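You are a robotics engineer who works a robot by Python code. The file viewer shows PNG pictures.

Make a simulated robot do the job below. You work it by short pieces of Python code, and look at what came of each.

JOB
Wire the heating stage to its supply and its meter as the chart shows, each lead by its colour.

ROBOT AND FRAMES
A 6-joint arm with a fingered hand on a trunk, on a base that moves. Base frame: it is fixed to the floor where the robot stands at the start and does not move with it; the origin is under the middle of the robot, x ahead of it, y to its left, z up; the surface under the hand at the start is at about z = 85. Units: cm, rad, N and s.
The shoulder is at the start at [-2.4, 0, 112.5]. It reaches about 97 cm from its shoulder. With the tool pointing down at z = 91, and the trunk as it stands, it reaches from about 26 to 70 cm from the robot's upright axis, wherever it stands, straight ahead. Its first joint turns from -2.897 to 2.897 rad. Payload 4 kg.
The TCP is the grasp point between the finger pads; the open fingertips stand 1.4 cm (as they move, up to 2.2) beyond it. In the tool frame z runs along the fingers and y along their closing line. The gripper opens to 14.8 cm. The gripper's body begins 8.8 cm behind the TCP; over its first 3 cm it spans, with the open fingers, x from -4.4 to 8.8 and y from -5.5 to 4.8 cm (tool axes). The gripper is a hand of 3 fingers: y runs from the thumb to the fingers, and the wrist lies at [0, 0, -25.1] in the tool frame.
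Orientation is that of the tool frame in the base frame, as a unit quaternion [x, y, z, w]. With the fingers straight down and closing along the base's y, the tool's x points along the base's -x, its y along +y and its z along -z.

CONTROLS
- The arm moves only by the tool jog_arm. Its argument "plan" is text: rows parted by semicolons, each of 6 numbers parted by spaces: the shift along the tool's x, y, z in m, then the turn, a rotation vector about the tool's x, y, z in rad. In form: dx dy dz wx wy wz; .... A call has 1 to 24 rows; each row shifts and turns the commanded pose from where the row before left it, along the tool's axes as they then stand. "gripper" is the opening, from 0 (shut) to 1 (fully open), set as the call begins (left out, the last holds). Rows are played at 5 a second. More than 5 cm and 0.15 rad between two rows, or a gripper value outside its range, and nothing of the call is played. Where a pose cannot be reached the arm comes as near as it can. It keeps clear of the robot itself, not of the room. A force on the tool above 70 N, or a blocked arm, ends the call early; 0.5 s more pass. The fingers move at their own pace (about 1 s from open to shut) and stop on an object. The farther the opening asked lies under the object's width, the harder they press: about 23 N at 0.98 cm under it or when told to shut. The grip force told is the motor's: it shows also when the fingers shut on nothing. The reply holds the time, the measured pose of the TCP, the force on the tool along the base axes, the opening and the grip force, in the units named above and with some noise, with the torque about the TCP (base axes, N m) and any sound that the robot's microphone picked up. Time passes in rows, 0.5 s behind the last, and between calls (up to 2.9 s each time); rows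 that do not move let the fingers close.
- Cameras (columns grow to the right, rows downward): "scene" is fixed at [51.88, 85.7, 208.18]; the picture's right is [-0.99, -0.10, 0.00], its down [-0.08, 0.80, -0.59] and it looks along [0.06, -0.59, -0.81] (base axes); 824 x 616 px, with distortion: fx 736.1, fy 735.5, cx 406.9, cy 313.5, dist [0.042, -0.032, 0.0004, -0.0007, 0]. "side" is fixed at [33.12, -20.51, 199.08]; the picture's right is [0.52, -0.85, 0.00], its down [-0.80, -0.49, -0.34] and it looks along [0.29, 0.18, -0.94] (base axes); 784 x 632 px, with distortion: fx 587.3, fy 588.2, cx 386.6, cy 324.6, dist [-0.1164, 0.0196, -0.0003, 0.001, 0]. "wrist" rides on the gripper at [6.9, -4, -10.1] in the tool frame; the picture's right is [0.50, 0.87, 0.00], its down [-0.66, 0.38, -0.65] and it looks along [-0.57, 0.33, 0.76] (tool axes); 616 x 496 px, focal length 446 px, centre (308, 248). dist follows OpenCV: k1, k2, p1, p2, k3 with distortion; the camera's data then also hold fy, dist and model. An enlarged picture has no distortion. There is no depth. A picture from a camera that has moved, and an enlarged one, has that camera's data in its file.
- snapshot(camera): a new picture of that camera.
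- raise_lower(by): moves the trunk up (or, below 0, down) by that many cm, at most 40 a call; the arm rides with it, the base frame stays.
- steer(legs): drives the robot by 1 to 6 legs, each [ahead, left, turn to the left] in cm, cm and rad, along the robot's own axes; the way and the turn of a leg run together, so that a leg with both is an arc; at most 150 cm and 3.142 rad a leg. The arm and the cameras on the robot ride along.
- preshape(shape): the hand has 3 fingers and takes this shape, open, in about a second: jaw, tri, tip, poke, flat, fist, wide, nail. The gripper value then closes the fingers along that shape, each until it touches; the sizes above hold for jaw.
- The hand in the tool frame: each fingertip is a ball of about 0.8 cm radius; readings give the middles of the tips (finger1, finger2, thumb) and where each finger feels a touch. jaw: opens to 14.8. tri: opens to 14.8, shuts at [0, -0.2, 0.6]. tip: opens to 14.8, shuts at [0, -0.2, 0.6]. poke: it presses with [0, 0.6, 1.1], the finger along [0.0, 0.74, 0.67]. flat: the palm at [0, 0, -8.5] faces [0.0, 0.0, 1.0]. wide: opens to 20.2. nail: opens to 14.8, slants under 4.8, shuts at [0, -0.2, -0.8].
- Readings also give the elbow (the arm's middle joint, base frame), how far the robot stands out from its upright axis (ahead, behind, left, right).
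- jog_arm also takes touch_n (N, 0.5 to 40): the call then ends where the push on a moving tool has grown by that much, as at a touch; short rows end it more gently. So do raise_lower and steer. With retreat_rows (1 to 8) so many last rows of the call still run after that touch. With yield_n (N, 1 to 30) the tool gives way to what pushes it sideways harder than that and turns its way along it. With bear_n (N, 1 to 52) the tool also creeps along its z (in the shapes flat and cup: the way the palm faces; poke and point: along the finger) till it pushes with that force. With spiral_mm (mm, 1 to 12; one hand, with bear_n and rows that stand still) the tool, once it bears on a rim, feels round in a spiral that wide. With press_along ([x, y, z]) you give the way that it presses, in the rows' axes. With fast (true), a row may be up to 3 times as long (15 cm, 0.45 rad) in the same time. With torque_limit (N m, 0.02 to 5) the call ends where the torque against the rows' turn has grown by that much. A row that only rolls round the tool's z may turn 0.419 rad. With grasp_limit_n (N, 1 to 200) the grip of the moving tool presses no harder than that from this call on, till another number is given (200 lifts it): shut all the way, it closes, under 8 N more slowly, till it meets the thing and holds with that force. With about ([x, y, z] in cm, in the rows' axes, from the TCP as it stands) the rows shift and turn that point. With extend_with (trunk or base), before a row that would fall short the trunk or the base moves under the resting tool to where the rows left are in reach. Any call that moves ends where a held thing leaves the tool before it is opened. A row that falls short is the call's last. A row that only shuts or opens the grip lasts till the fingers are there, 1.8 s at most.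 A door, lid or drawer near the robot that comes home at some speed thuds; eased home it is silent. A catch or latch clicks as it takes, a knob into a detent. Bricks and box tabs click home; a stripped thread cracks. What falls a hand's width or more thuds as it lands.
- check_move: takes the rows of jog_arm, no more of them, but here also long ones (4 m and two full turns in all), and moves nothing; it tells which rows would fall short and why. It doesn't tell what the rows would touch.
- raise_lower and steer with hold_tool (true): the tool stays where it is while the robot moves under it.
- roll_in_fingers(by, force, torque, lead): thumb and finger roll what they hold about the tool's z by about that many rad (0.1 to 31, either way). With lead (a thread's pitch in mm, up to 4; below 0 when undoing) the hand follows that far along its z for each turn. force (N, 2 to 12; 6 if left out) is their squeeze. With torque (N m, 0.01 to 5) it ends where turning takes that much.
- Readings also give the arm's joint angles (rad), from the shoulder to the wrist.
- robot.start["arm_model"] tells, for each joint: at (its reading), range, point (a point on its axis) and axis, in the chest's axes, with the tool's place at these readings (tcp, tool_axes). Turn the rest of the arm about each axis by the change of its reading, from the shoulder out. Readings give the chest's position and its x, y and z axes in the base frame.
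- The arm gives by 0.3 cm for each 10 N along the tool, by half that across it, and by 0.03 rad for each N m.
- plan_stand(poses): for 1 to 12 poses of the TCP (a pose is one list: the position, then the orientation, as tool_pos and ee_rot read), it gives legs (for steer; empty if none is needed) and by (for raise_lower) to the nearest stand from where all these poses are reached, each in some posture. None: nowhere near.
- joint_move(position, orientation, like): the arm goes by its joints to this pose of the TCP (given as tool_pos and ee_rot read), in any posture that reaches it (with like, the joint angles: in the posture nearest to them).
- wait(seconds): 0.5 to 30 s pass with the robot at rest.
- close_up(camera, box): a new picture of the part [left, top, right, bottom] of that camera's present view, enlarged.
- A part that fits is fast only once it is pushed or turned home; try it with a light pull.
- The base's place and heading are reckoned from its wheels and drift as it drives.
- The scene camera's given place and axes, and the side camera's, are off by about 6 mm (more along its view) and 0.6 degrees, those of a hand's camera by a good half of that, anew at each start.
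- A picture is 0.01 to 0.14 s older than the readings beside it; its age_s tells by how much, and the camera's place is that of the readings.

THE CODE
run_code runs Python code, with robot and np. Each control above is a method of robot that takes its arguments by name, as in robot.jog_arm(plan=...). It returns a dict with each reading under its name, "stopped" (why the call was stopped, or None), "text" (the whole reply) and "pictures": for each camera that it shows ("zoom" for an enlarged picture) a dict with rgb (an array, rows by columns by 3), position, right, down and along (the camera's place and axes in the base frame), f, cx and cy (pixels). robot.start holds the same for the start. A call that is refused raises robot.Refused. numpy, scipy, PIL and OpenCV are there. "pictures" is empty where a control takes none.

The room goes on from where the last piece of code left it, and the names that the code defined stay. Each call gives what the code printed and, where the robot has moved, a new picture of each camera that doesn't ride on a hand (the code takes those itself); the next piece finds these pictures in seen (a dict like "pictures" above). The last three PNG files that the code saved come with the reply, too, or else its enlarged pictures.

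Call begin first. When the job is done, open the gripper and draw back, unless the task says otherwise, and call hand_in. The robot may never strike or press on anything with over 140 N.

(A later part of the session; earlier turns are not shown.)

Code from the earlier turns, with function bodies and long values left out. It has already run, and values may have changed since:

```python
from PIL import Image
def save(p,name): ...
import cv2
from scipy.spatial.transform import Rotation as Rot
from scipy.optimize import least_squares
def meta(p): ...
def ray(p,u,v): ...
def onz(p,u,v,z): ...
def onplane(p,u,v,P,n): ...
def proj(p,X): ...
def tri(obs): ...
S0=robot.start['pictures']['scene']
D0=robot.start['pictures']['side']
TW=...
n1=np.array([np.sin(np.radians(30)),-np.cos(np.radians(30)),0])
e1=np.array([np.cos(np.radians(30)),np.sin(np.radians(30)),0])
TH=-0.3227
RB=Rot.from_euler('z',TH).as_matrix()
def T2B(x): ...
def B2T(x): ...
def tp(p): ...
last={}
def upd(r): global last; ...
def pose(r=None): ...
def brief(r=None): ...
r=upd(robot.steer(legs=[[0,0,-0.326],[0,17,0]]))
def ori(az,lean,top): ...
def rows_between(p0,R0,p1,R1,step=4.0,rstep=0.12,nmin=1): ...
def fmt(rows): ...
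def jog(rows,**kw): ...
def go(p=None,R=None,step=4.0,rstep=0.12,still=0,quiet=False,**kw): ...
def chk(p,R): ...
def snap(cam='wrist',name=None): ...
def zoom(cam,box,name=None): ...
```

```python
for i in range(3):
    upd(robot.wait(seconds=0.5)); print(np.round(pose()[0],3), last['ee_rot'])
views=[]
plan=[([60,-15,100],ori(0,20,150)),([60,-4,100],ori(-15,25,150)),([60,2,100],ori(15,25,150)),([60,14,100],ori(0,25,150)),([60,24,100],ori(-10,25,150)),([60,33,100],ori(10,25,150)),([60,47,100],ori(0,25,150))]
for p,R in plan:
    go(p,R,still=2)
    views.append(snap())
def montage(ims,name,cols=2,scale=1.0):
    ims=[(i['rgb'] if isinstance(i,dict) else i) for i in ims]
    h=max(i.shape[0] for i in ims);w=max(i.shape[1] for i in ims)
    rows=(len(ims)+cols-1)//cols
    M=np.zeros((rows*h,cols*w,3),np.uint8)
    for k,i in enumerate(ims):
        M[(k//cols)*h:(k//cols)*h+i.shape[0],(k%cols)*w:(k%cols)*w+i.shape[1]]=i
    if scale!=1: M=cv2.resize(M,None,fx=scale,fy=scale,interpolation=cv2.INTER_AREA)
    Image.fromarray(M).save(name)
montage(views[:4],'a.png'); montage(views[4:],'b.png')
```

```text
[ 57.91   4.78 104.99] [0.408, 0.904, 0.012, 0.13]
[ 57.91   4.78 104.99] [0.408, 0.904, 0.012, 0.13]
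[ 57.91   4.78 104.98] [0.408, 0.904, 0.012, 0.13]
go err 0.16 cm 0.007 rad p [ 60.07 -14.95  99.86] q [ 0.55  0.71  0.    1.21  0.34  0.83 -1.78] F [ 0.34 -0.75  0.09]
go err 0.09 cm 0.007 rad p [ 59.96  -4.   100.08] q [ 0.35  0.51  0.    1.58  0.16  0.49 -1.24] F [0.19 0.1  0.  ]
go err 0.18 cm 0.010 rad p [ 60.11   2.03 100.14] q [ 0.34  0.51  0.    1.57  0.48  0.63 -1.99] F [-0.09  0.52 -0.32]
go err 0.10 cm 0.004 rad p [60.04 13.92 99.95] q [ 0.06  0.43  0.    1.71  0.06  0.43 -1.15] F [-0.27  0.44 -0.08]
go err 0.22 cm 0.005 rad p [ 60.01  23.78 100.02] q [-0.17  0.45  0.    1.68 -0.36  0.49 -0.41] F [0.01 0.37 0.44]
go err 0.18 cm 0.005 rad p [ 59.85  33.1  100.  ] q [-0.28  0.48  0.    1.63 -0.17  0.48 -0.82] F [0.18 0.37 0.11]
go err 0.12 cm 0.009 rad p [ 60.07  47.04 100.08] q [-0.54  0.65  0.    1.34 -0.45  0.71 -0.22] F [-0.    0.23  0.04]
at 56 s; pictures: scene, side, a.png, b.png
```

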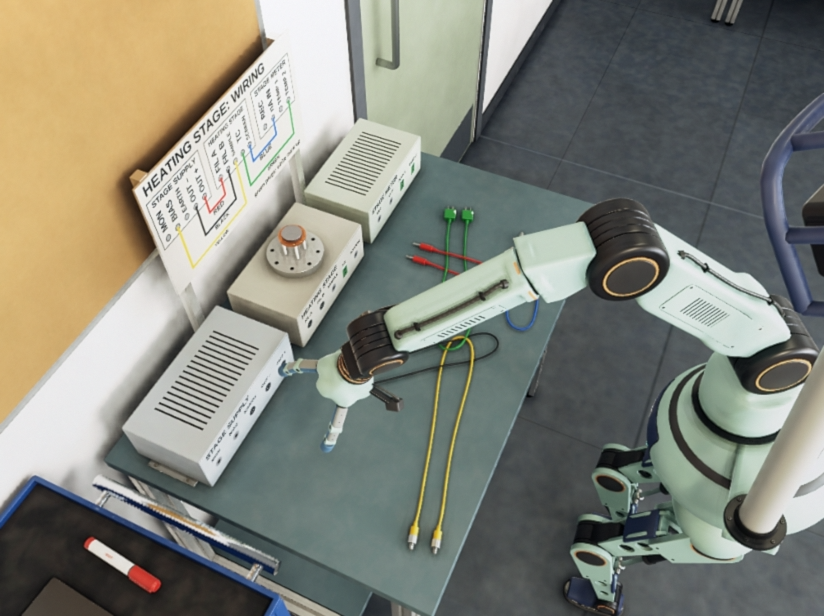

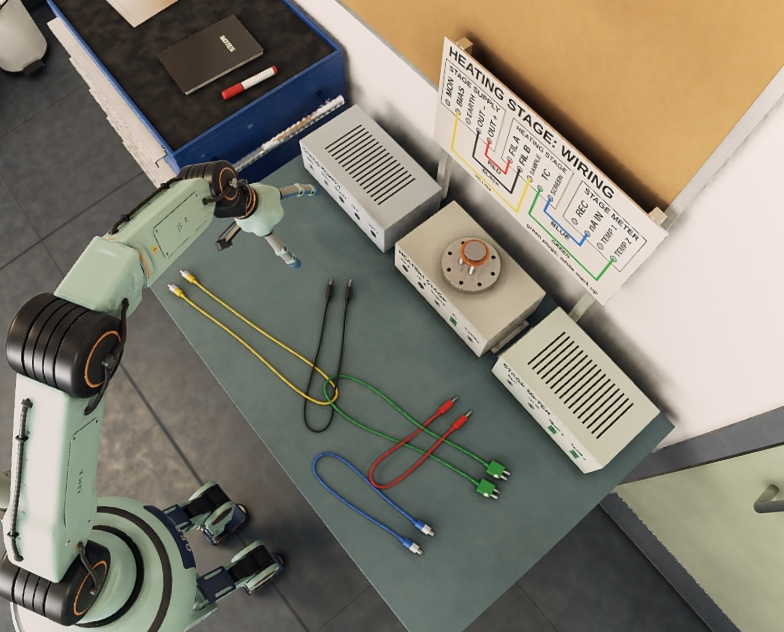

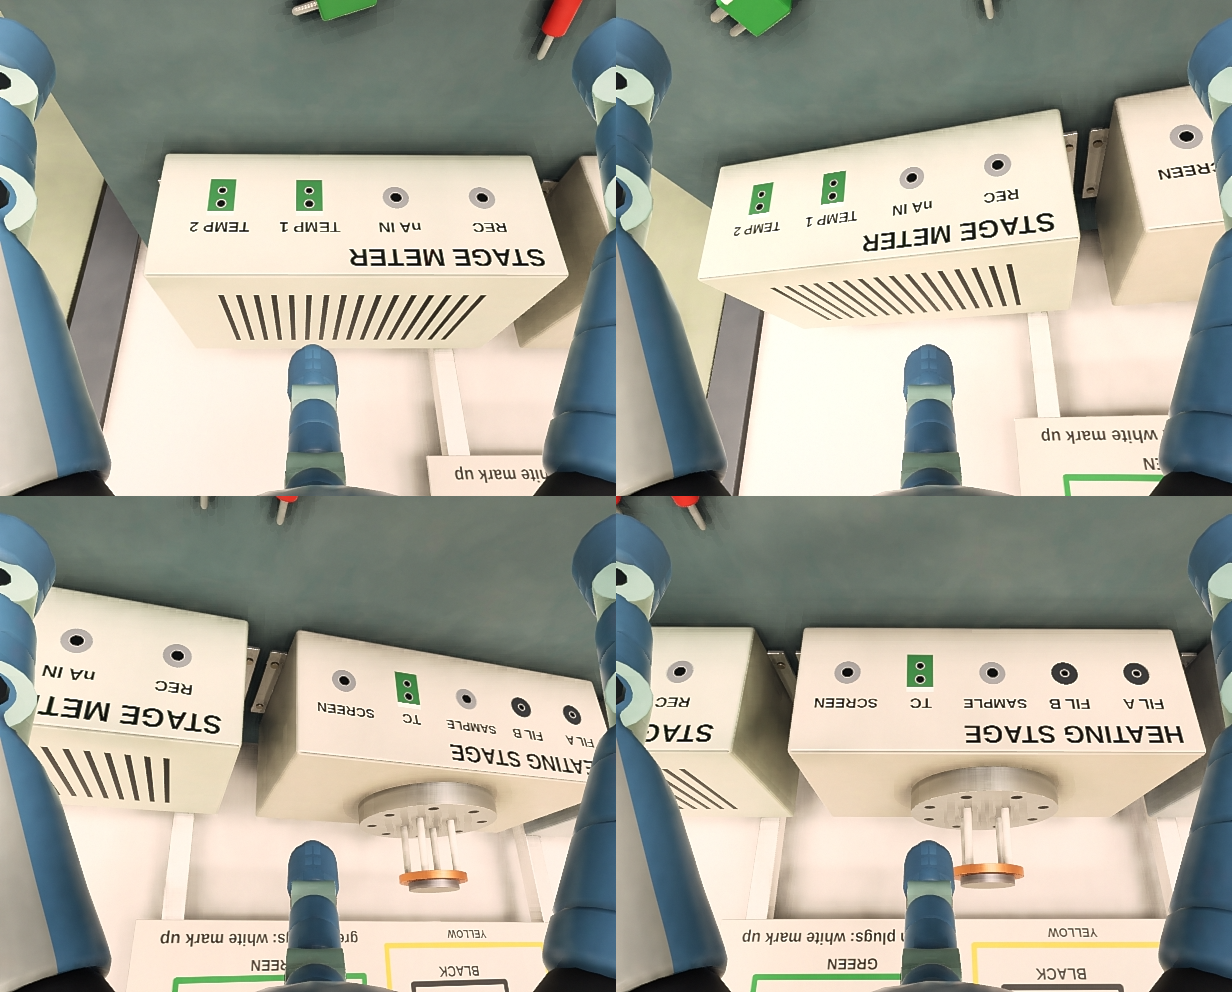

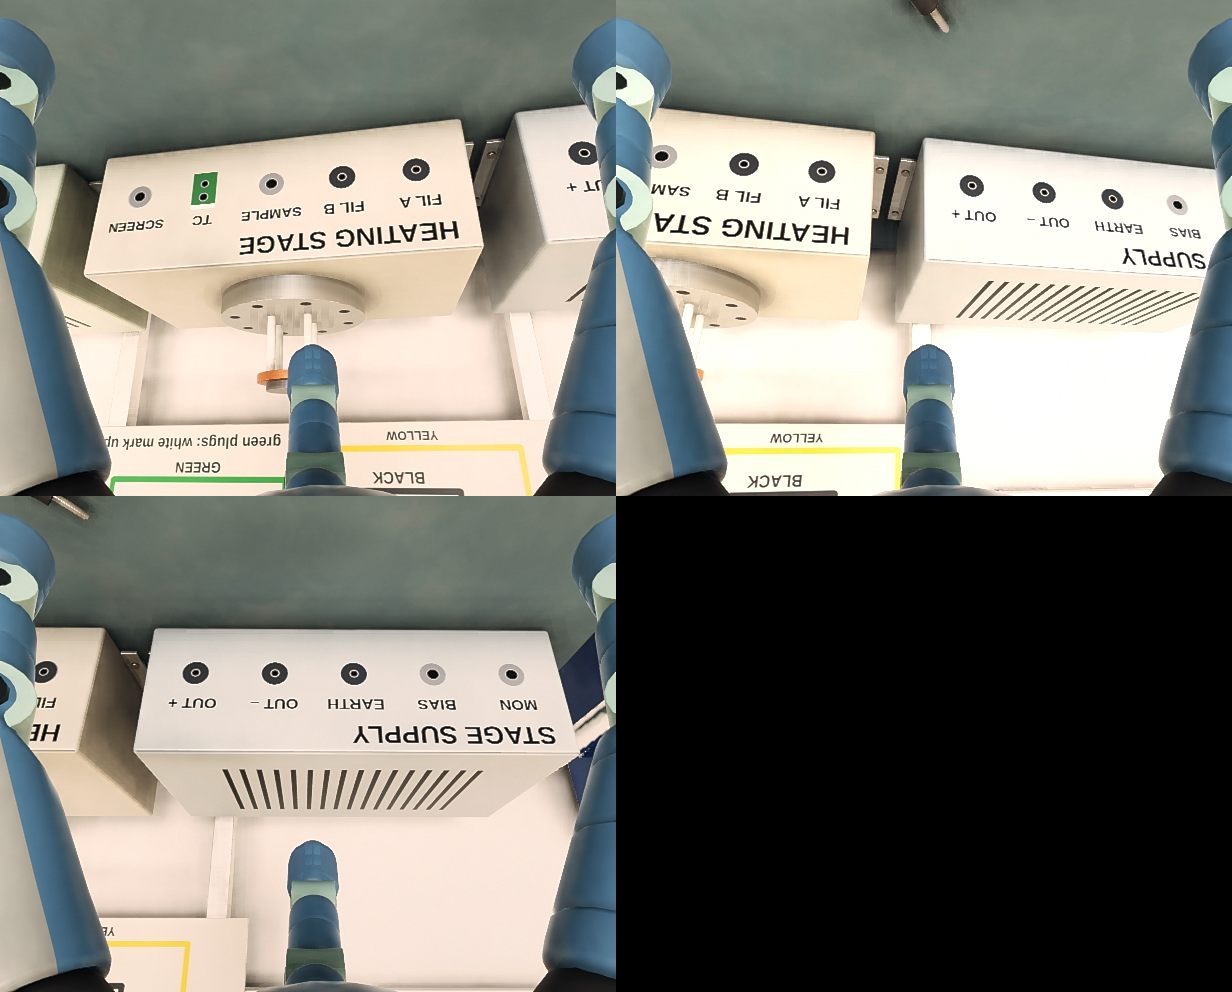

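```python
plan=[([60,42,100],ori(0,40,100)),([62,26,101],ori(0,55,60)),([62,20,102],ori(0,65,30)),([60,10,103],ori(0,75,-10)),([60,-6,101],ori(0,60,40)),([60,-16,100],ori(0,40,90))]
for p,R in plan:
    go(p,R,still=2)
    views.append(snap())
montage(views[7:],'a.png',3,0.8)
```

```text
go err 0.19 cm 0.010 rad p [60.1  41.97 99.84] q [-0.5   0.52  0.    1.71 -1.2   0.38  1.35] F [0.19 0.07 0.33]
go err 2.96 cm 0.136 rad p [ 61.76  28.95 101.06] q [-0.27  0.43  0.    1.97 -2.46  0.36  3.03] F [ 0.22  0.28 -0.2 ]
go err 8.65 cm 0.673 rad p [ 61.94  28.61 101.18] q [-0.27  0.42  0.    1.97 -2.42  0.36  3.01] F [-0.54  0.35  0.2 ]
go err 18.75 cm 1.372 rad p [ 61.68  28.6  101.28] q [-0.26  0.42  0.    1.97 -2.41  0.36  3.  ] F [0.09 0.03 0.7 ]
go err 33.65 cm 0.464 rad p [ 61.83  27.6  101.24] q [-0.25  0.42  0.    1.97 -2.41  0.35  3.  ] F [ 0.25  0.19 -0.9 ]
go err 40.86 cm 0.446 rad p [ 61.73  24.81 101.2 ] q [-0.19  0.4   0.    1.98 -2.49  0.3   3.02] F [ 0.19  0.38 -0.8 ]
at 63 s; pictures: scene, side, a.png
```

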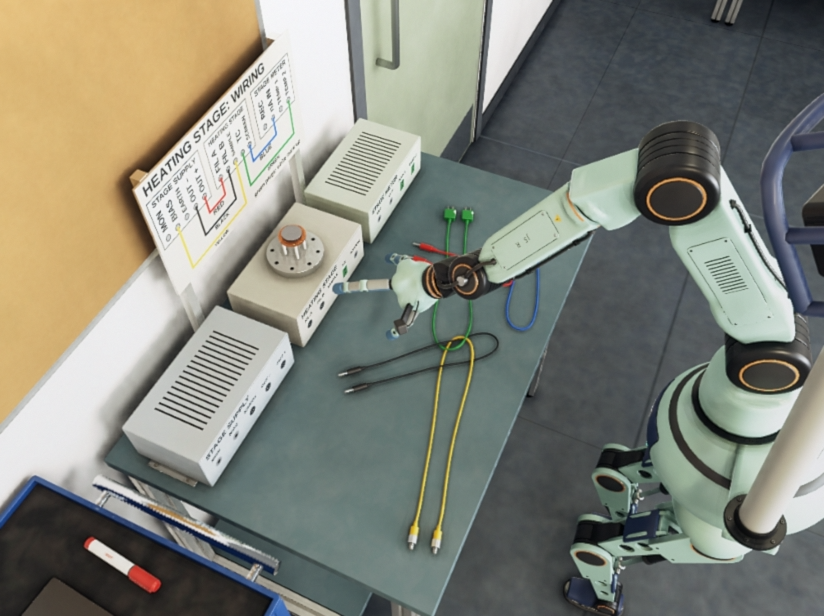

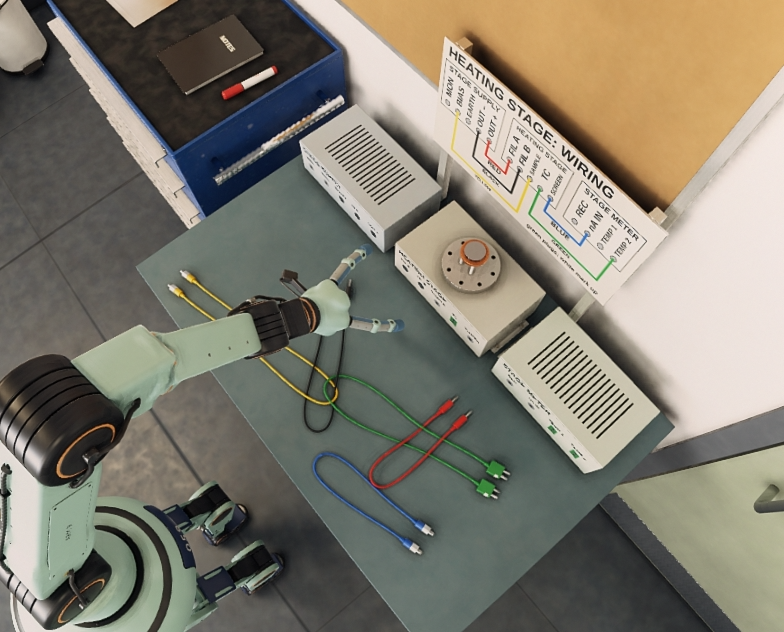

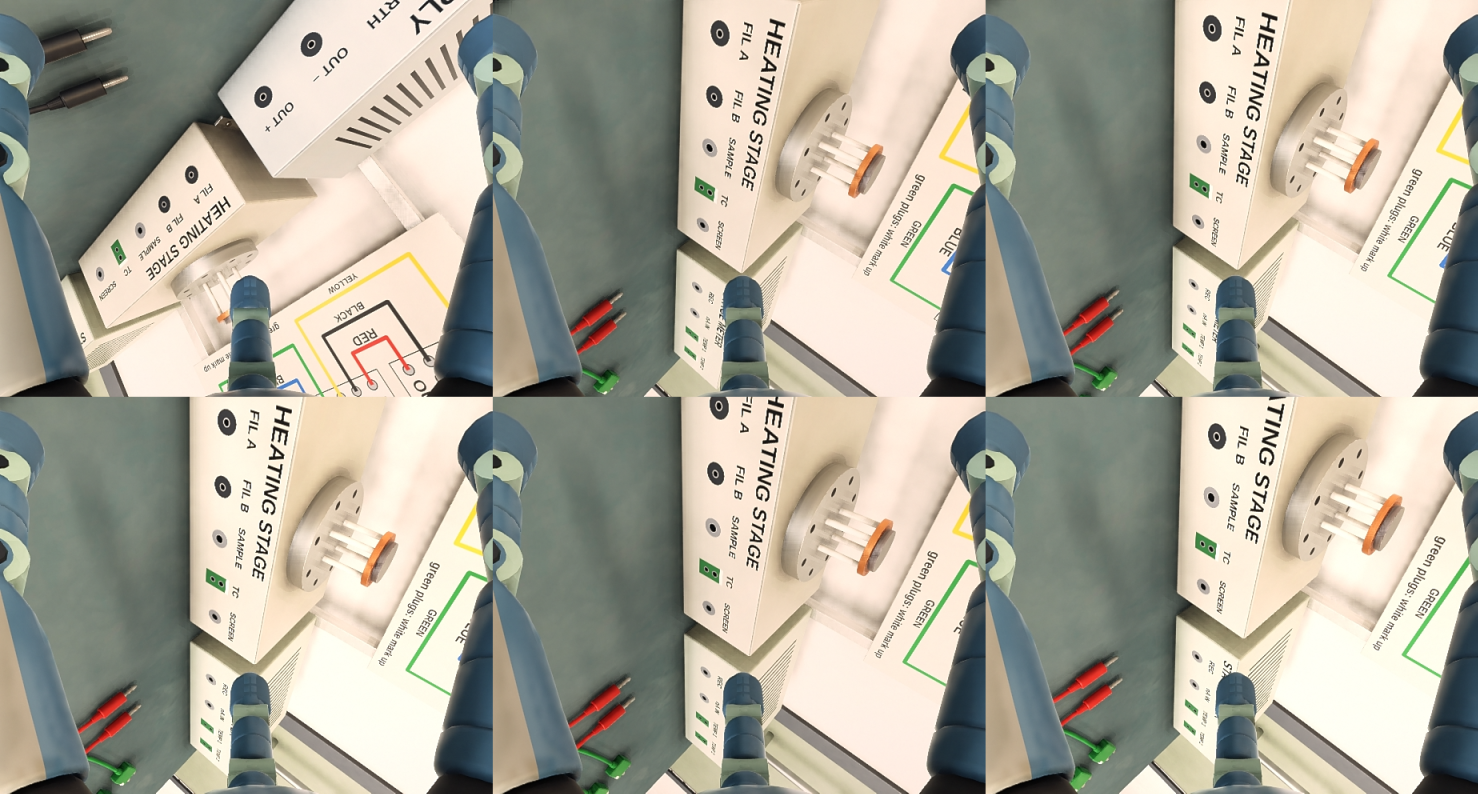

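```python
print(last['text'])
AM=robot.start['arm_model']
AT=np.array(AM['at']);AP=np.array(AM['point']);AX=np.array(AM['axis']);RNG=np.array(AM['range'])
IDX=[0,1,3,4,5,6]
def chest(r=None):
    r=r or last
    return B2T(r['chest position']), RB.T@np.array(r['chest axes']).T
def fk(q,ch=None,full=False):
    cp,cR=ch or chest()
    R=np.eye(3);t=np.zeros(3);pts=[];axs=[]
    for i in IDX:
        a=AX[i]/np.linalg.norm(AX[i])
        pts.append(cp+cR@(R@AP[i]+t)); axs.append(cR@R@a)
        Ri=Rot.from_rotvec(a*(q[i]-AT[i])).as_matrix()
        t=t+R@(AP[i]-Ri@AP[i]); R=R@Ri
    p=cp+cR@(R@np.array(AM['tcp'])+t); Rt=cR@R@np.array(AM['tool_axes']).T
    return (p,Rt,np.array(pts),np.array(axs)) if full else (p,Rt)
def ik(p,R,q0,ch=None,it=60):
    q=np.array(q0,float)
    for k in range(it):
        pp,RR,pts,axs=fk(q,ch,True)
        e=np.r_[(np.array(p)-pp)/20,Rot.from_matrix(R@RR.T).as_rotvec()]
        if np.linalg.norm(e)<1e-4: break
        J=np.vstack([np.cross(axs,pp-pts).T/20,axs.T])
        dq=J.T@np.linalg.solve(J@J.T+1e-5*np.eye(6),e)
        m=np.abs(dq).max()
        if m>0.3: dq*=0.3/m
        q[IDX]+=dq
    return q,np.linalg.norm(e)
def inlim(q,m=0.03): return all(RNG[i,0]+m<=q[i]<=RNG[i,1]-m for i in IDX)
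def wrap(a): return (a+np.pi)%(2*np.pi)-np.pi
def iks(p,R,ch=None):
    cp,cR=ch or chest(); wv=np.array(p)-25*R[:,2]-cp
    q,e=ik(p,R,[-np.arctan2(wv[1],wv[0]-3),0.5,0,1.6,0.2,0.6,0],ch,120)
    q=wrap(q); q2=q.copy(); q2[4]=wrap(q[4]+np.pi); q2[5]=-q[5]; q2[6]=wrap(q[6]+np.pi)
    q2,e2=ik(p,R,q2,ch)
    out=[(q,e),(q2,e2)]; out.sort(key=lambda x:x[0][5])
    return [(q,bool(e<1e-2 and inlim(q))) for q,e in out]
def simpath(wps,q0=None,ch=None):
    q=np.array(last['joint angles'] if q0 is None else q0,float); p0,R0=fk(q,ch); qs=[q]
    for p,R in wps:
        p=np.array(p,float); rv=Rot.from_matrix(R0.T@R).as_rotvec()
        n=int(max(1,np.linalg.norm(p-p0)/1.0,np.linalg.norm(rv)/0.03))
        for i in range(1,n+1):
            q,e=ik(p0+(p-p0)*i/n,R0@Rot.from_rotvec(rv*i/n).as_matrix(),q,ch); qs.append(q)
            if e>1e-2 or not inlim(q): return False,np.array(qs)
        p0,R0=p,R
    return True,np.array(qs)
print(fk(last['joint angles']),pose())
for v in [-21,-9,8,13,28,44,55]:
    for top in [30,150,-90]:
        print(v,top,iks([72,v,88.8],ori(0,55,top)))
```

```text
t: 62.5
tool_pos: [66.41, 3.95, 101.2]
ee_rot: [0.828, 0.366, 0.307, 0.295]
force: [0.3, 0.3, -0.8]
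wrist_torque: [-0.01, 0.01, 0.0]
opening: 14.79
finger_force: 0.0
shape: jaw
fingertips: [[7.13, 4.05, 0.66], [-6.96, 4.01, 0.65], [-0.04, -8.17, 0.63]]
joint angles: [-0.187, 0.396, 0.0, 1.983, -2.492, 0.297, 3.019]
elbow: [24.56, 13.04, 143.14]
out of reach, approached as far as the arm can: row 1 (row 1: joint 6 at its end (1 is at the shoulder); short by 1.1 cm and 0.017 rad)
joints allow a turn about the tool's z of: [0.0, -5.934]
trunk travel left (down, up): [-27.5, 4.2]
robot x, y, heading: [5.25, 15.77, -0.32]
stands out: [67.7, 27.8, 36.0, 26.0]
chest position: [0.2, 17.81, 113.07]
chest axes: [[0.9406, -0.3125, -0.1323], [0.3153, 0.949, -0.0004], [0.1257, -0.0413, 0.9912]]
(array([ 61.64,  24.87, 101.51]), array([[ 0.26,  0.58,  0.77],
       [ 0.92, -0.39, -0.02],
       [ 0.29,  0.71, -0.64]])) (array([ 61.73,  24.81, 101.2 ]), array([[ 0.27,  0.58,  0.77],
       [ 0.92, -0.39, -0.02],
       [ 0.29,  0.71, -0.64]]))
-21 30 [(array([ 0.61,  1.12,  0.  ,  1.01, -1.57, -0.53,  2.31]), True), (array([ 0.61,  1.12,  0.  ,  1.01,  1.57,  0.53, -0.83]), True)]
-21 150 [(array([ 0.61,  1.12,  0.  ,  1.01, -1.57, -0.53,  0.22]), True), (array([ 0.61,  1.12,  0.  ,  1.01,  1.57,  0.53, -2.93]), True)]
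-21 -90 [(array([ 0.61,  1.12,  0.  ,  1.01, -1.57, -0.53, -1.88]), True), (array([0.61, 1.12, 0.  , 1.01, 1.57, 0.53, 1.26]), True)]
-9 30 [(array([ 0.44,  0.95,  0.  ,  1.37, -1.06, -0.45,  1.85]), True), (array([ 0.44,  0.95,  0.  ,  1.37,  2.08,  0.45, -1.29]), True)]
-9 150 [(array([ 0.44,  0.95,  0.  ,  1.37, -1.06, -0.45, -0.25]), True), (array([0.44, 0.95, 0.  , 1.37, 2.08, 0.45, 2.9 ]), True)]
-9 -90 [(array([ 0.44,  0.95,  0.  ,  1.37, -1.06, -0.45, -2.34]), True), (array([0.44, 0.95, 0.  , 1.37, 2.08, 0.45, 0.8 ]), True)]
8 30 [(array([ 0.16,  0.85,  0.  ,  1.61, -0.36, -0.42,  1.3 ]), True), (array([ 0.16,  0.85,  0.  ,  1.61,  2.78,  0.42, -1.84]), True)]
8 150 [(array([ 0.16,  0.85,  0.  ,  1.61, -0.36, -0.42, -0.79]), True), (array([0.16, 0.85, 0.  , 1.61, 2.78, 0.42, 2.35]), True)]
8 -90 [(array([ 0.16,  0.85,  0.  ,  1.61, -0.36, -0.42, -2.89]), True), (array([0.16, 0.85, 0.  , 1.61, 2.78, 0.42, 0.25]), True)]
13 30 [(array([ 0.07,  0.83,  0.  ,  1.63, -0.16, -0.42,  1.16]), True), (array([ 0.07,  0.83,  0.  ,  1.63,  2.98,  0.42, -1.98]), False)]
13 150 [(array([ 0.07,  0.83,  0.  ,  1.63, -0.16, -0.42, -0.94]), True), (array([0.07, 0.83, 0.  , 1.63, 2.98, 0.42, 2.21]), False)]
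13 -90 [(array([ 0.07,  0.83,  0.  ,  1.63, -0.16, -0.42, -3.03]), False), (array([0.07, 0.83, 0.  , 1.63, 2.98, 0.42, 0.11]), False)]
28 30 [(array([-0.2 ,  0.85,  0.  ,  1.59,  0.44, -0.42,  0.73]), True), (array([-0.2 ,  0.85,  0.  ,  1.59, -2.7 ,  0.42, -2.41]), True)]
28 150 [(array([-0.2 ,  0.85,  0.  ,  1.59,  0.44, -0.42, -1.36]), True), (array([-0.2 ,  0.85,  0.  ,  1.59, -2.7 ,  0.42,  1.78]), True)]
28 -90 [(array([-0.2 ,  0.85,  0.  ,  1.59,  0.44, -0.42,  2.83]), True), (array([-0.2 ,  0.85,  0.  ,  1.59, -2.7 ,  0.42, -0.31]), True)]
44 30 [(array([-0.46,  0.96,  0.  ,  1.35,  1.11, -0.45,  0.21]), True), (array([-0.46,  0.96,  0.  ,  1.35, -2.03,  0.45, -2.93]), True)]
44 150 [(array([-0.46,  0.96,  0.  ,  1.34,  1.11, -0.45, -1.89]), True), (array([-0.46,  0.96,  0.  ,  1.35, -2.03,  0.45,  1.25]), True)]
44 -90 [(array([-0.46,  0.96,  0.  ,  1.35,  1.11, -0.45,  2.3 ]), True), (array([-0.46,  0.96,  0.  ,  1.35, -2.03,  0.45, -0.84]), True)]
55 30 [(array([-0.61,  1.12,  0.  ,  1.01,  1.58, -0.53, -0.22]), True), (array([-0.61,  1.12,  0.  ,  1.01, -1.57,  0.53,  2.92]), True)]
55 150 [(array([-0.61,  1.12,  0.  ,  1.01,  1.58, -0.53, -2.31]), True), (array([-0.61,  1.12,  0.  ,  1.01, -1.57,  0.53,  0.83]), True)]
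55 -90 [(array([-0.61,  1.12,  0.  ,  1.01,  1.58, -0.53,  1.88]), True), (array([-0.61,  1.12,  0.  ,  1.01, -1.57,  0.53, -1.27]), True)]
at 63 s; pictures: none, as the robot has not moved
```

```python
class Short(Exception): pass
def go(p=None,R=None,step=4.0,rstep=0.12,still=0,quiet=False,check=True,**kw):
    p0,R0=pose()
    p=p0 if p is None else np.array(p,float); R=R0 if R is None else R
    if check and (np.linalg.norm(p-p0)>2 or np.linalg.norm(Rot.from_matrix(R0.T@R).as_rotvec())>0.1):
        ok,qs=simpath([(p,R)])
        if not ok: raise Short('path fails at %s'%qs[-1])
    rows=rows_between(p0,R0,p,R,step,rstep)+[np.zeros(6)]*still
    for i in range(0,len(rows),24):
        r=jog(rows[i:i+24],**kw)
        if r['stopped']: print('STOP',r['stopped']); break
        if 'out of reach' in r['text']: raise Short(r['text'])
    p2,R2=pose()
    e=np.linalg.norm(p2-p); ea=np.linalg.norm(Rot.from_matrix(R2.T@R).as_rotvec())
    if not quiet: print('go err %.2f cm %.3f rad'%(e,ea),'p',p2,'q',np.array(r['joint angles']),'F',B2T(r.get('mean force',r['force'])),extra(r))
    return r
KNOWN=set(['t','tool_pos','ee_rot','force','mean force','wrist_torque','opening','finger_force','shape','fingertips','joint angles','elbow','trunk travel left (down, up)','robot x, y, heading','stands out','chest position','chest axes',"joints allow a turn about the tool's z of"])
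def extra(r): return [l for l in r['text'].split('\n') if l.split(':')[0] not in KNOWN]
def jmove(p,R,branch=0):
    q,ok=iks(p,R)[branch]; assert ok,q
    r=upd(robot.joint_move(position=list(map(float,T2B(p))),orientation=list(map(float,Rot.from_matrix(RB@R).as_quat())),like=list(map(float,q))))
    print('jmove',pose()[0],r['joint angles'],r['stopped'],extra(r)); return r
go([60,33,112],ori(0,40,100),check=False)
jmove([60,20,112],ori(0,70,30),0)
views=views[:9]
plan=[([62,24,102],ori(0,65,30)),([60,10,103],ori(0,80,-10)),([60,-6,101],ori(0,70,0)),([60,-10,101],ori(0,70,40))]
for p,R in plan:
    go(p,R,still=2)
    views.append(snap())
montage(views[9:],'a.png',2)
```

```text
go err 0.37 cm 0.007 rad p [ 59.98  33.26 112.26] q [-0.36  0.26  0.    1.73 -0.67  0.45  0.7 ] F [-0.06  0.19 -0.2 ] []
jmove [ 59.99  20.   111.98] [-0.08, 0.206, 0.0, 2.189, 0.141, -0.613, 0.951] None []
go err 0.15 cm 0.005 rad p [ 61.96  23.85 102.01] q [-0.17  0.45  0.    2.1   0.26 -0.69  0.89] F [ 0.63  0.05 -0.18] []
go err 0.27 cm 0.005 rad p [ 60.04  10.24 102.89] q [ 0.18  0.53  0.    2.23 -0.2  -1.15  1.82] F [-0.05  0.09  0.39] []
go err 0.24 cm 0.006 rad p [ 60.16  -6.1  100.85] q [ 0.53  0.58  0.    2.   -0.69 -0.89  1.93] F [-0.34  0.02 -0.12] []
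go err 0.28 cm 0.006 rad p [ 60.06  -9.99 101.27] q [ 0.6   0.6   0.    1.93 -0.8  -0.88  1.3 ] F [-0.24 -0.03  0.24] []
at 72 s; pictures: scene, side, a.png
```

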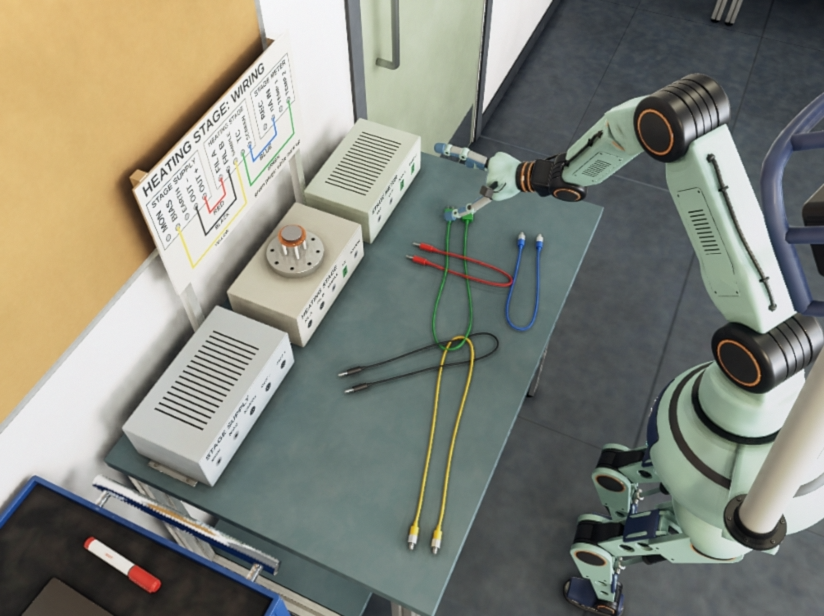

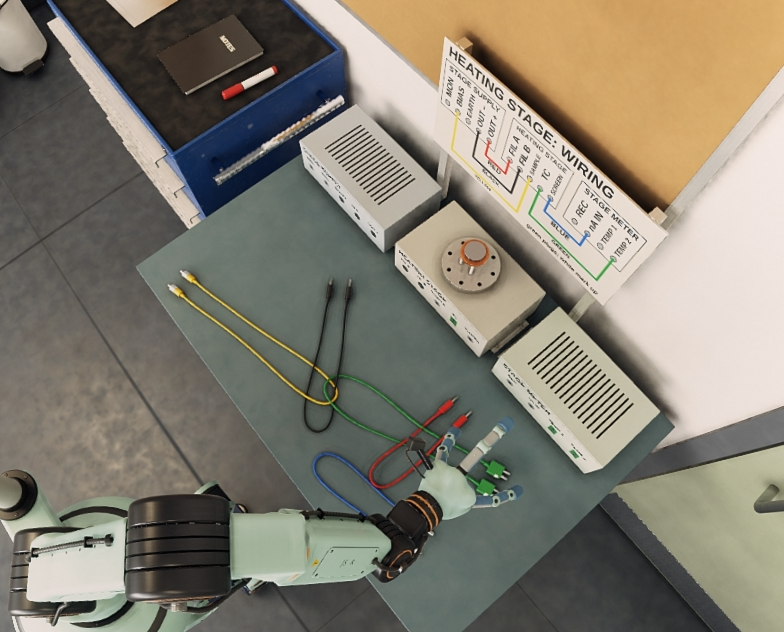

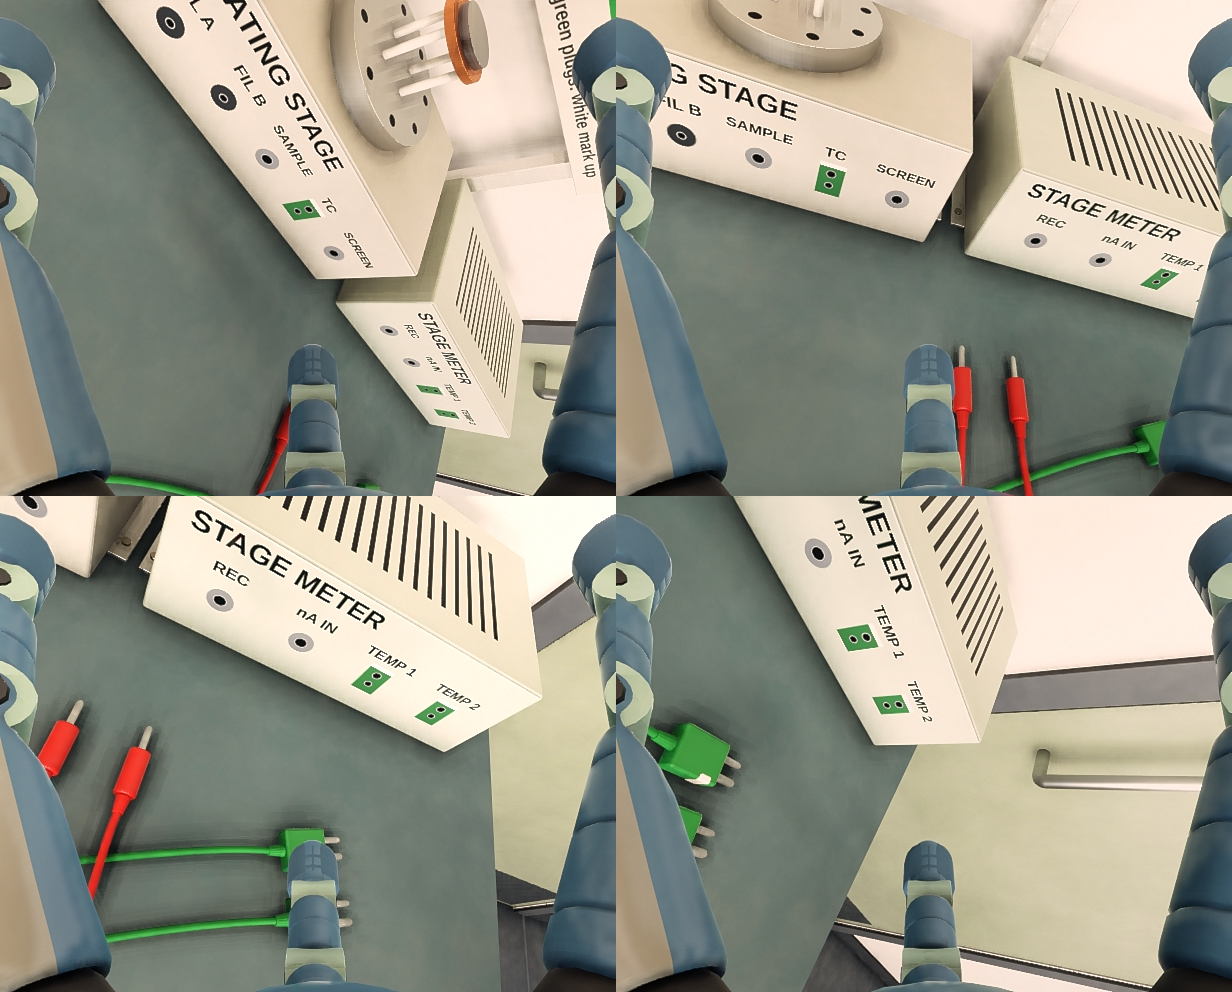

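```python
SK={'MON':60.6,'BIAS':55.3,'EARTH':49.8,'OUT-':44.4,'OUT+':38.8,'FILA':28.0,'FILB':23.2,'SAMPLE':18.2,'TC':13.2,'SCREEN':8.3,'REC':-3.2,'nA':-9.0,'T1':-15.1,'T2':-20.9}
SK={k:np.array([74.6,v,88.6]) for k,v in SK.items()}
KIND={k:('ban' if k in('EARTH','OUT-','OUT+','FILA','FILB') else 'tc' if k in('TC','T1','T2') else 'coax') for k in SK}
def projN(p,X):
    X=np.asarray(X,float)-p['position']
    z=X@p['along']; x=X@p['right']/z; y=X@p['down']/z
    if 'dist' in p and p['dist'] is not None:
        k1,k2,p1,p2,k3=p['dist']; r2=x*x+y*y; s=1+k1*r2+k2*r2*r2+k3*r2**3
        x,y=x*s+2*p1*x*y+p2*(r2+2*x*x), y*s+p1*(r2+2*y*y)+2*p2*x*y
    return np.stack([p['f']*x+p['cx'],p.get('fy',p['f'])*y+p['cy']],-1)
PO=0.5  # pixel-centre offset
def rect(p,C,e1,e2,h1,h2,s=40):
    a=np.arange(-int(h1*s),int(h1*s)+1)/s; b=np.arange(-int(h2*s),int(h2*s)+1)/s
    X=np.array(C)+a[None,:,None]*np.array(e1)+b[:,None,None]*np.array(e2)
    uv=(projN(p,X)-PO).astype(np.float32)
    return cv2.remap(p['rgb'].astype(np.uint8),uv[...,0],uv[...,1],cv2.INTER_CUBIC)
ims=[rect(views[3],SK[k],[0,-1,0],[0,0,-1],2.2,2.2,60) for k in ['FILA','SAMPLE','TC']]+[rect(views[10],SK[k],[0,-1,0],[0,0,-1],2.2,2.2,60) for k in ['FILB','SAMPLE','TC']]
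montage(ims,'a.png',3)
```

```text
at 72 s; pictures: a.png
```

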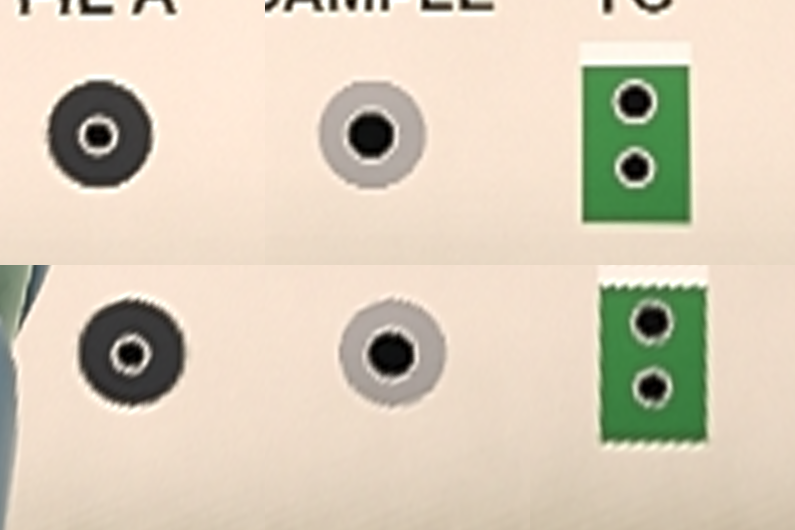

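```python
def templ(kind,s=40):
    h1,h2=(1.15,1.15) if kind!='tc' else (1.1,1.1)
    a=np.arange(-int(h1*s),int(h1*s)+1)/s;b=np.arange(-int(h2*s),int(h2*s)+1)/s
    A,B=np.meshgrid(a,b); r=np.hypot(A,B); T=np.full(A.shape,225.)
    if kind=='ban': T[r<.88]=60;T[r<.33]=200;T[r<.24]=15
    elif kind=='coax': T[r<.88]=170;T[r<.48]=210;T[r<.39]=15
    else:
        T[abs(A)<.9]=110
        for y,rr in[(-.55,.29),(.55,.24)]:
            r=np.hypot(A,B-y);T[r<rr+.08]=210;T[r<rr]=15
    return cv2.GaussianBlur(T.astype(np.float32),(0,0),1.5)
def findsock(p,k,C=None,h=2.3):
    C=SK[k] if C is None else C
    H,W=p['rgb'].shape[:2]
    if (C-p['position'])@p['along']<3: return None
    uv=projN(p,C)
    if not(5<uv[0]<W-5 and 5<uv[1]<H-5): return None
    im=cv2.cvtColor(rect(p,C,[0,-1,0],[0,0,-1],h,h,40),cv2.COLOR_RGB2GRAY).astype(np.float32)
    T=templ(KIND[k]); m=cv2.matchTemplate(im,T,cv2.TM_CCOEFF_NORMED)
    _,sc,_,(x,y)=cv2.minMaxLoc(m)
    dx=(x-(m.shape[1]-1)/2)/40;dy=(y-(m.shape[0]-1)/2)/40
    X=C+np.array([0,-dx,-dy]); return projN(p,X),sc,X
OBS=[]
for i,p in enumerate(views):
    for k in SK:
        f=findsock(p,k)
        if f and f[1]>0.8 and np.linalg.norm(SK[k]-p['position'])<40: OBS.append((i,k,f[0]))
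print(len(OBS),[sum(o[0]==i for o in OBS) for i in range(len(views))])
def corr(p,c):
    q=dict(p); Rc=np.stack([p['right'],p['down'],p['along']],1)
    A=Rc if 'Rc0' not in p else p['Rc0']
    q['position']=p['position']+Rc@c[:3]
    R2=Rc@Rot.from_rotvec(c[3:6]).as_matrix()
    q['right'],q['down'],q['along']=R2.T
    return q
names=list(SK)
def res(x):
    c=x[:6];P=x[6:].reshape(-1,3); cv=[corr(p,c) for p in views]
    return np.concatenate([projN(cv[i],P[names.index(k)])-uv for i,k,uv in OBS]+[(P[:,0]-P[:,0].mean())*2])
x0=np.r_[np.zeros(6),np.array([SK[k] for k in names]).ravel()]
s=least_squares(res,x0,loss='soft_l1')
print(np.round(s.x[:6],4)); rr=res(s.x)[:2*len(OBS)].reshape(-1,2); print('rms',rr.std())
for k,P in zip(names,s.x[6:].reshape(-1,3)): print(k,P)
for i in range(len(views)): print(i,rr[[o[0]==i for o in OBS]].mean(0))
```

```text
66 [4, 5, 6, 6, 6, 6, 6, 4, 5, 5, 6, 4, 3]
[-0.12  0.23 -0.14 -0.   -0.    0.01]
rms 0.5228884257333252
MON [74.74 60.82 89.17]
BIAS [75.24 55.61 88.83]
EARTH [75.19 50.08 88.82]
OUT- [75.12 44.57 88.78]
OUT+ [75.06 39.04 88.78]
FILA [74.9  28.49 88.82]
FILB [74.77 23.51 88.87]
SAMPLE [74.68 18.5  88.91]
TC [74.64 13.5  88.89]
SCREEN [74.61  8.49 88.91]
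REC [74.45 -2.98 88.95]
nA [74.36 -8.94 88.96]
T1 [ 74.37 -14.93  88.9 ]
T2 [ 74.34 -20.97  88.86]
0 [ 0.1  -0.47]
1 [ 0.62 -0.44]
2 [-0.5 -0.1]
3 [-0.04  0.72]
4 [-0.34  0.06]
5 [ 0.24 -0.04]
6 [ 0.01 -0.41]
7 [0.19 1.21]
8 [ 0.17 -0.15]
9 [-1.45  0.16]
10 [-0.17 -0.11]
11 [0.5  0.07]
12 [ 0.76 -0.04]
at 72 s; pictures: none, as the robot has not moved
```

```python
CC=s.x[:6].copy()
for k,P in zip(names,s.x[6:].reshape(-1,3)): SK[k]=P.copy()
_snap,_zoom=snap,zoom
CF={}
def fixc(p,cam):
    if cam=='wrist': return corr(p,CC)
    if cam in CF: return corr(p,CF[cam])
    return p
def snap(cam='wrist',name=None): return fixc(_snap(cam,name),cam)
def zoom(cam,box,name=None): return fixc(_zoom(cam,box,name),cam)
def zoomat(cam,X,half,name=None):
    p=snap(cam); uv=projN(p,np.array(X,float)); d=(np.array(X)-p['position'])@p['along']
    H,W=p['rgb'].shape[:2]; hw=half*p['f']/d; hh=hw*H/W
    u=np.clip(uv[0],hw,W-hw);v=np.clip(uv[1],hh,H-hh)
    return zoom(cam,[max(0,u-hw),max(0,v-hh),min(W,u+hw),min(H,v+hh)],name)
def grid(im,s,h1,h2,c1=0,c2=0,sg1=1,sg2=1,stp=1):
    im=im.copy(); H,W=im.shape[:2]
    for a in np.arange(np.ceil((c1-h1)/stp),np.floor((c1+h1)/stp)+1)*stp:
        x=int(round((W-1)/2+sg1*(a-c1)*s)); ov=im.copy(); cv2.line(ov,(x,0),(x,H),(255,255,255),1); im=cv2.addWeighted(ov,.3,im,.7,0); cv2.putText(im,'%g'%round(a,1),(x+2,12),0,.4,(255,255,0),1)
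    for b in np.arange(np.ceil((c2-h2)/stp),np.floor((c2+h2)/stp)+1)*stp:
        y=int(round((H-1)/2+sg2*(b-c2)*s)); ov=im.copy(); cv2.line(ov,(0,y),(W,y),(255,255,255),1); im=cv2.addWeighted(ov,.3,im,.7,0); cv2.putText(im,'%g'%round(b,1),(2,y-2),0,.4,(255,255,0),1)
    return im
def topv(p,C,h=5,s=60):
    # picture on the plane z=C[2]: up = +u, right = -v
    return grid(rect(p,C,[0,-1,0],[-1,0,0],h,h,s),s,h,h,C[1],C[0],-1,-1)
go([62,-3,98],ori(0,65,-30),still=2); w1=snap('wrist'); z1=zoomat('wrist',[62.7,0,85.5],7)
go([62,-13,98],ori(0,65,-30),still=2); w2=snap('wrist'); z2=zoomat('wrist',[60,-14.5,85.5],7); z3=zoomat('wrist',[62.7,0,85.5],7)
montage([w1,w2,z1,z2],'a.png')
```

```text
go err 0.12 cm 0.002 rad p [61.89 -2.95 97.97] q [ 0.45  0.61  0.    1.97 -0.63 -0.78  2.43] F [ 0.04 -0.18  0.18] []
go err 0.24 cm 0.002 rad p [ 61.84 -13.17  98.04] q [ 0.62  0.7   0.    1.78 -0.92 -0.77  2.64] F [ 0.05 -0.33 -0.38] []
at 76 s; pictures: scene, side, a.png
```

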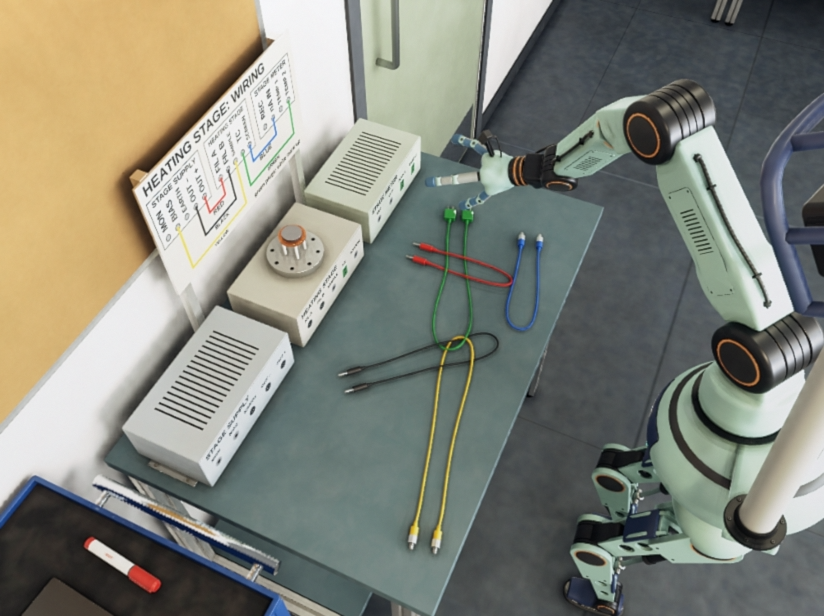

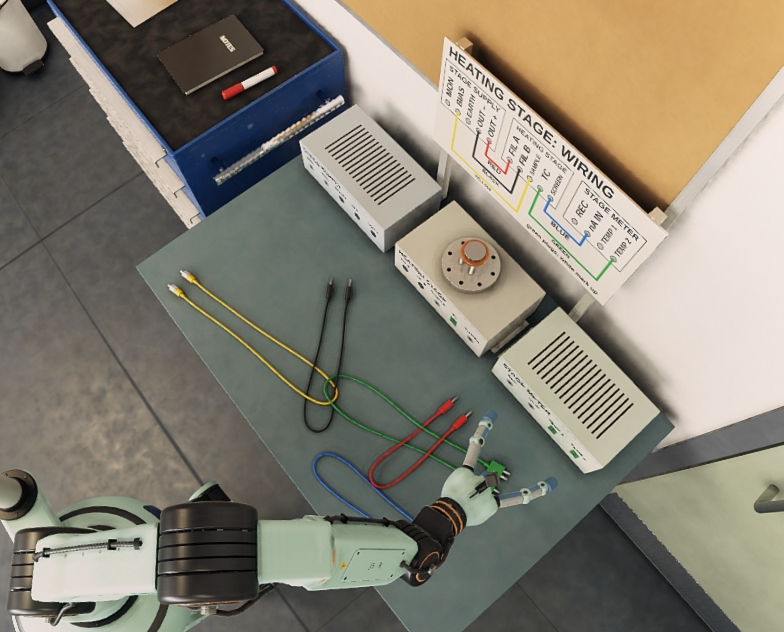

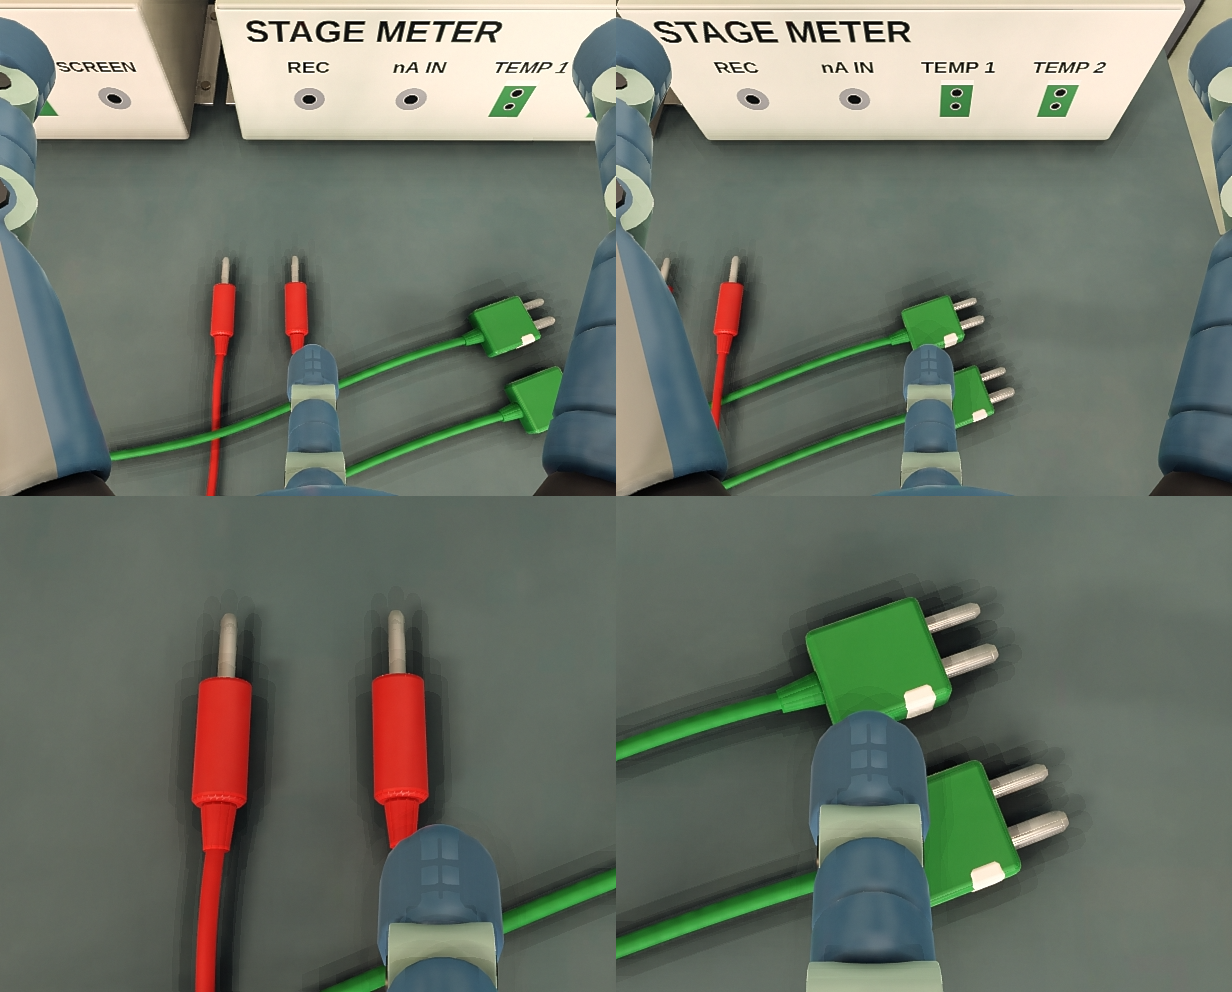

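```python
print('red R tip',tri([(w1,295,257),(w2,736-616,257)]))
print('red R front top',tri([(w1,296,283),(w2,732-616,283)]))
print('green corner',tri([(w1,523,297),(w2,949-616,297)]),tri([(w1,474,310),(w2,904-616,310)]))
print('green pin',tri([(w1,543,302),(w2,976-616,301)]),tri([(w1,555,320),(w2,984-616,320)]))
print('box foot',tri([(w1,243,139),(w2,709-616,139)]))
montage([topv(z1,[62.5,-0.2,85.6],5),topv(z2,[60,-14.5,86.2],5),topv(w1,[62.5,-0.2,85.6],5),topv(w1,[60,-13.5,86.2],5)],'a.png')
```

```text
red R tip (array([65.99, -2.01, 85.33]), [0.01, 0.01])
red R front top (array([64.35, -2.09, 85.42]), [0.01, 0.01])
green corner (array([ 63.15, -14.38,  86.32]), [0.02, 0.02]) (array([ 62.66, -11.92,  85.55]), [0.01, 0.01])
green pin (array([ 63.19, -15.94,  85.32]), [0.01, 0.01]) (array([ 62.1 , -16.31,  85.43]), [0.02, 0.02])
box foot (array([75.16,  1.67, 84.52]), [0.01, 0.01])
at 76 s; pictures: a.png
```

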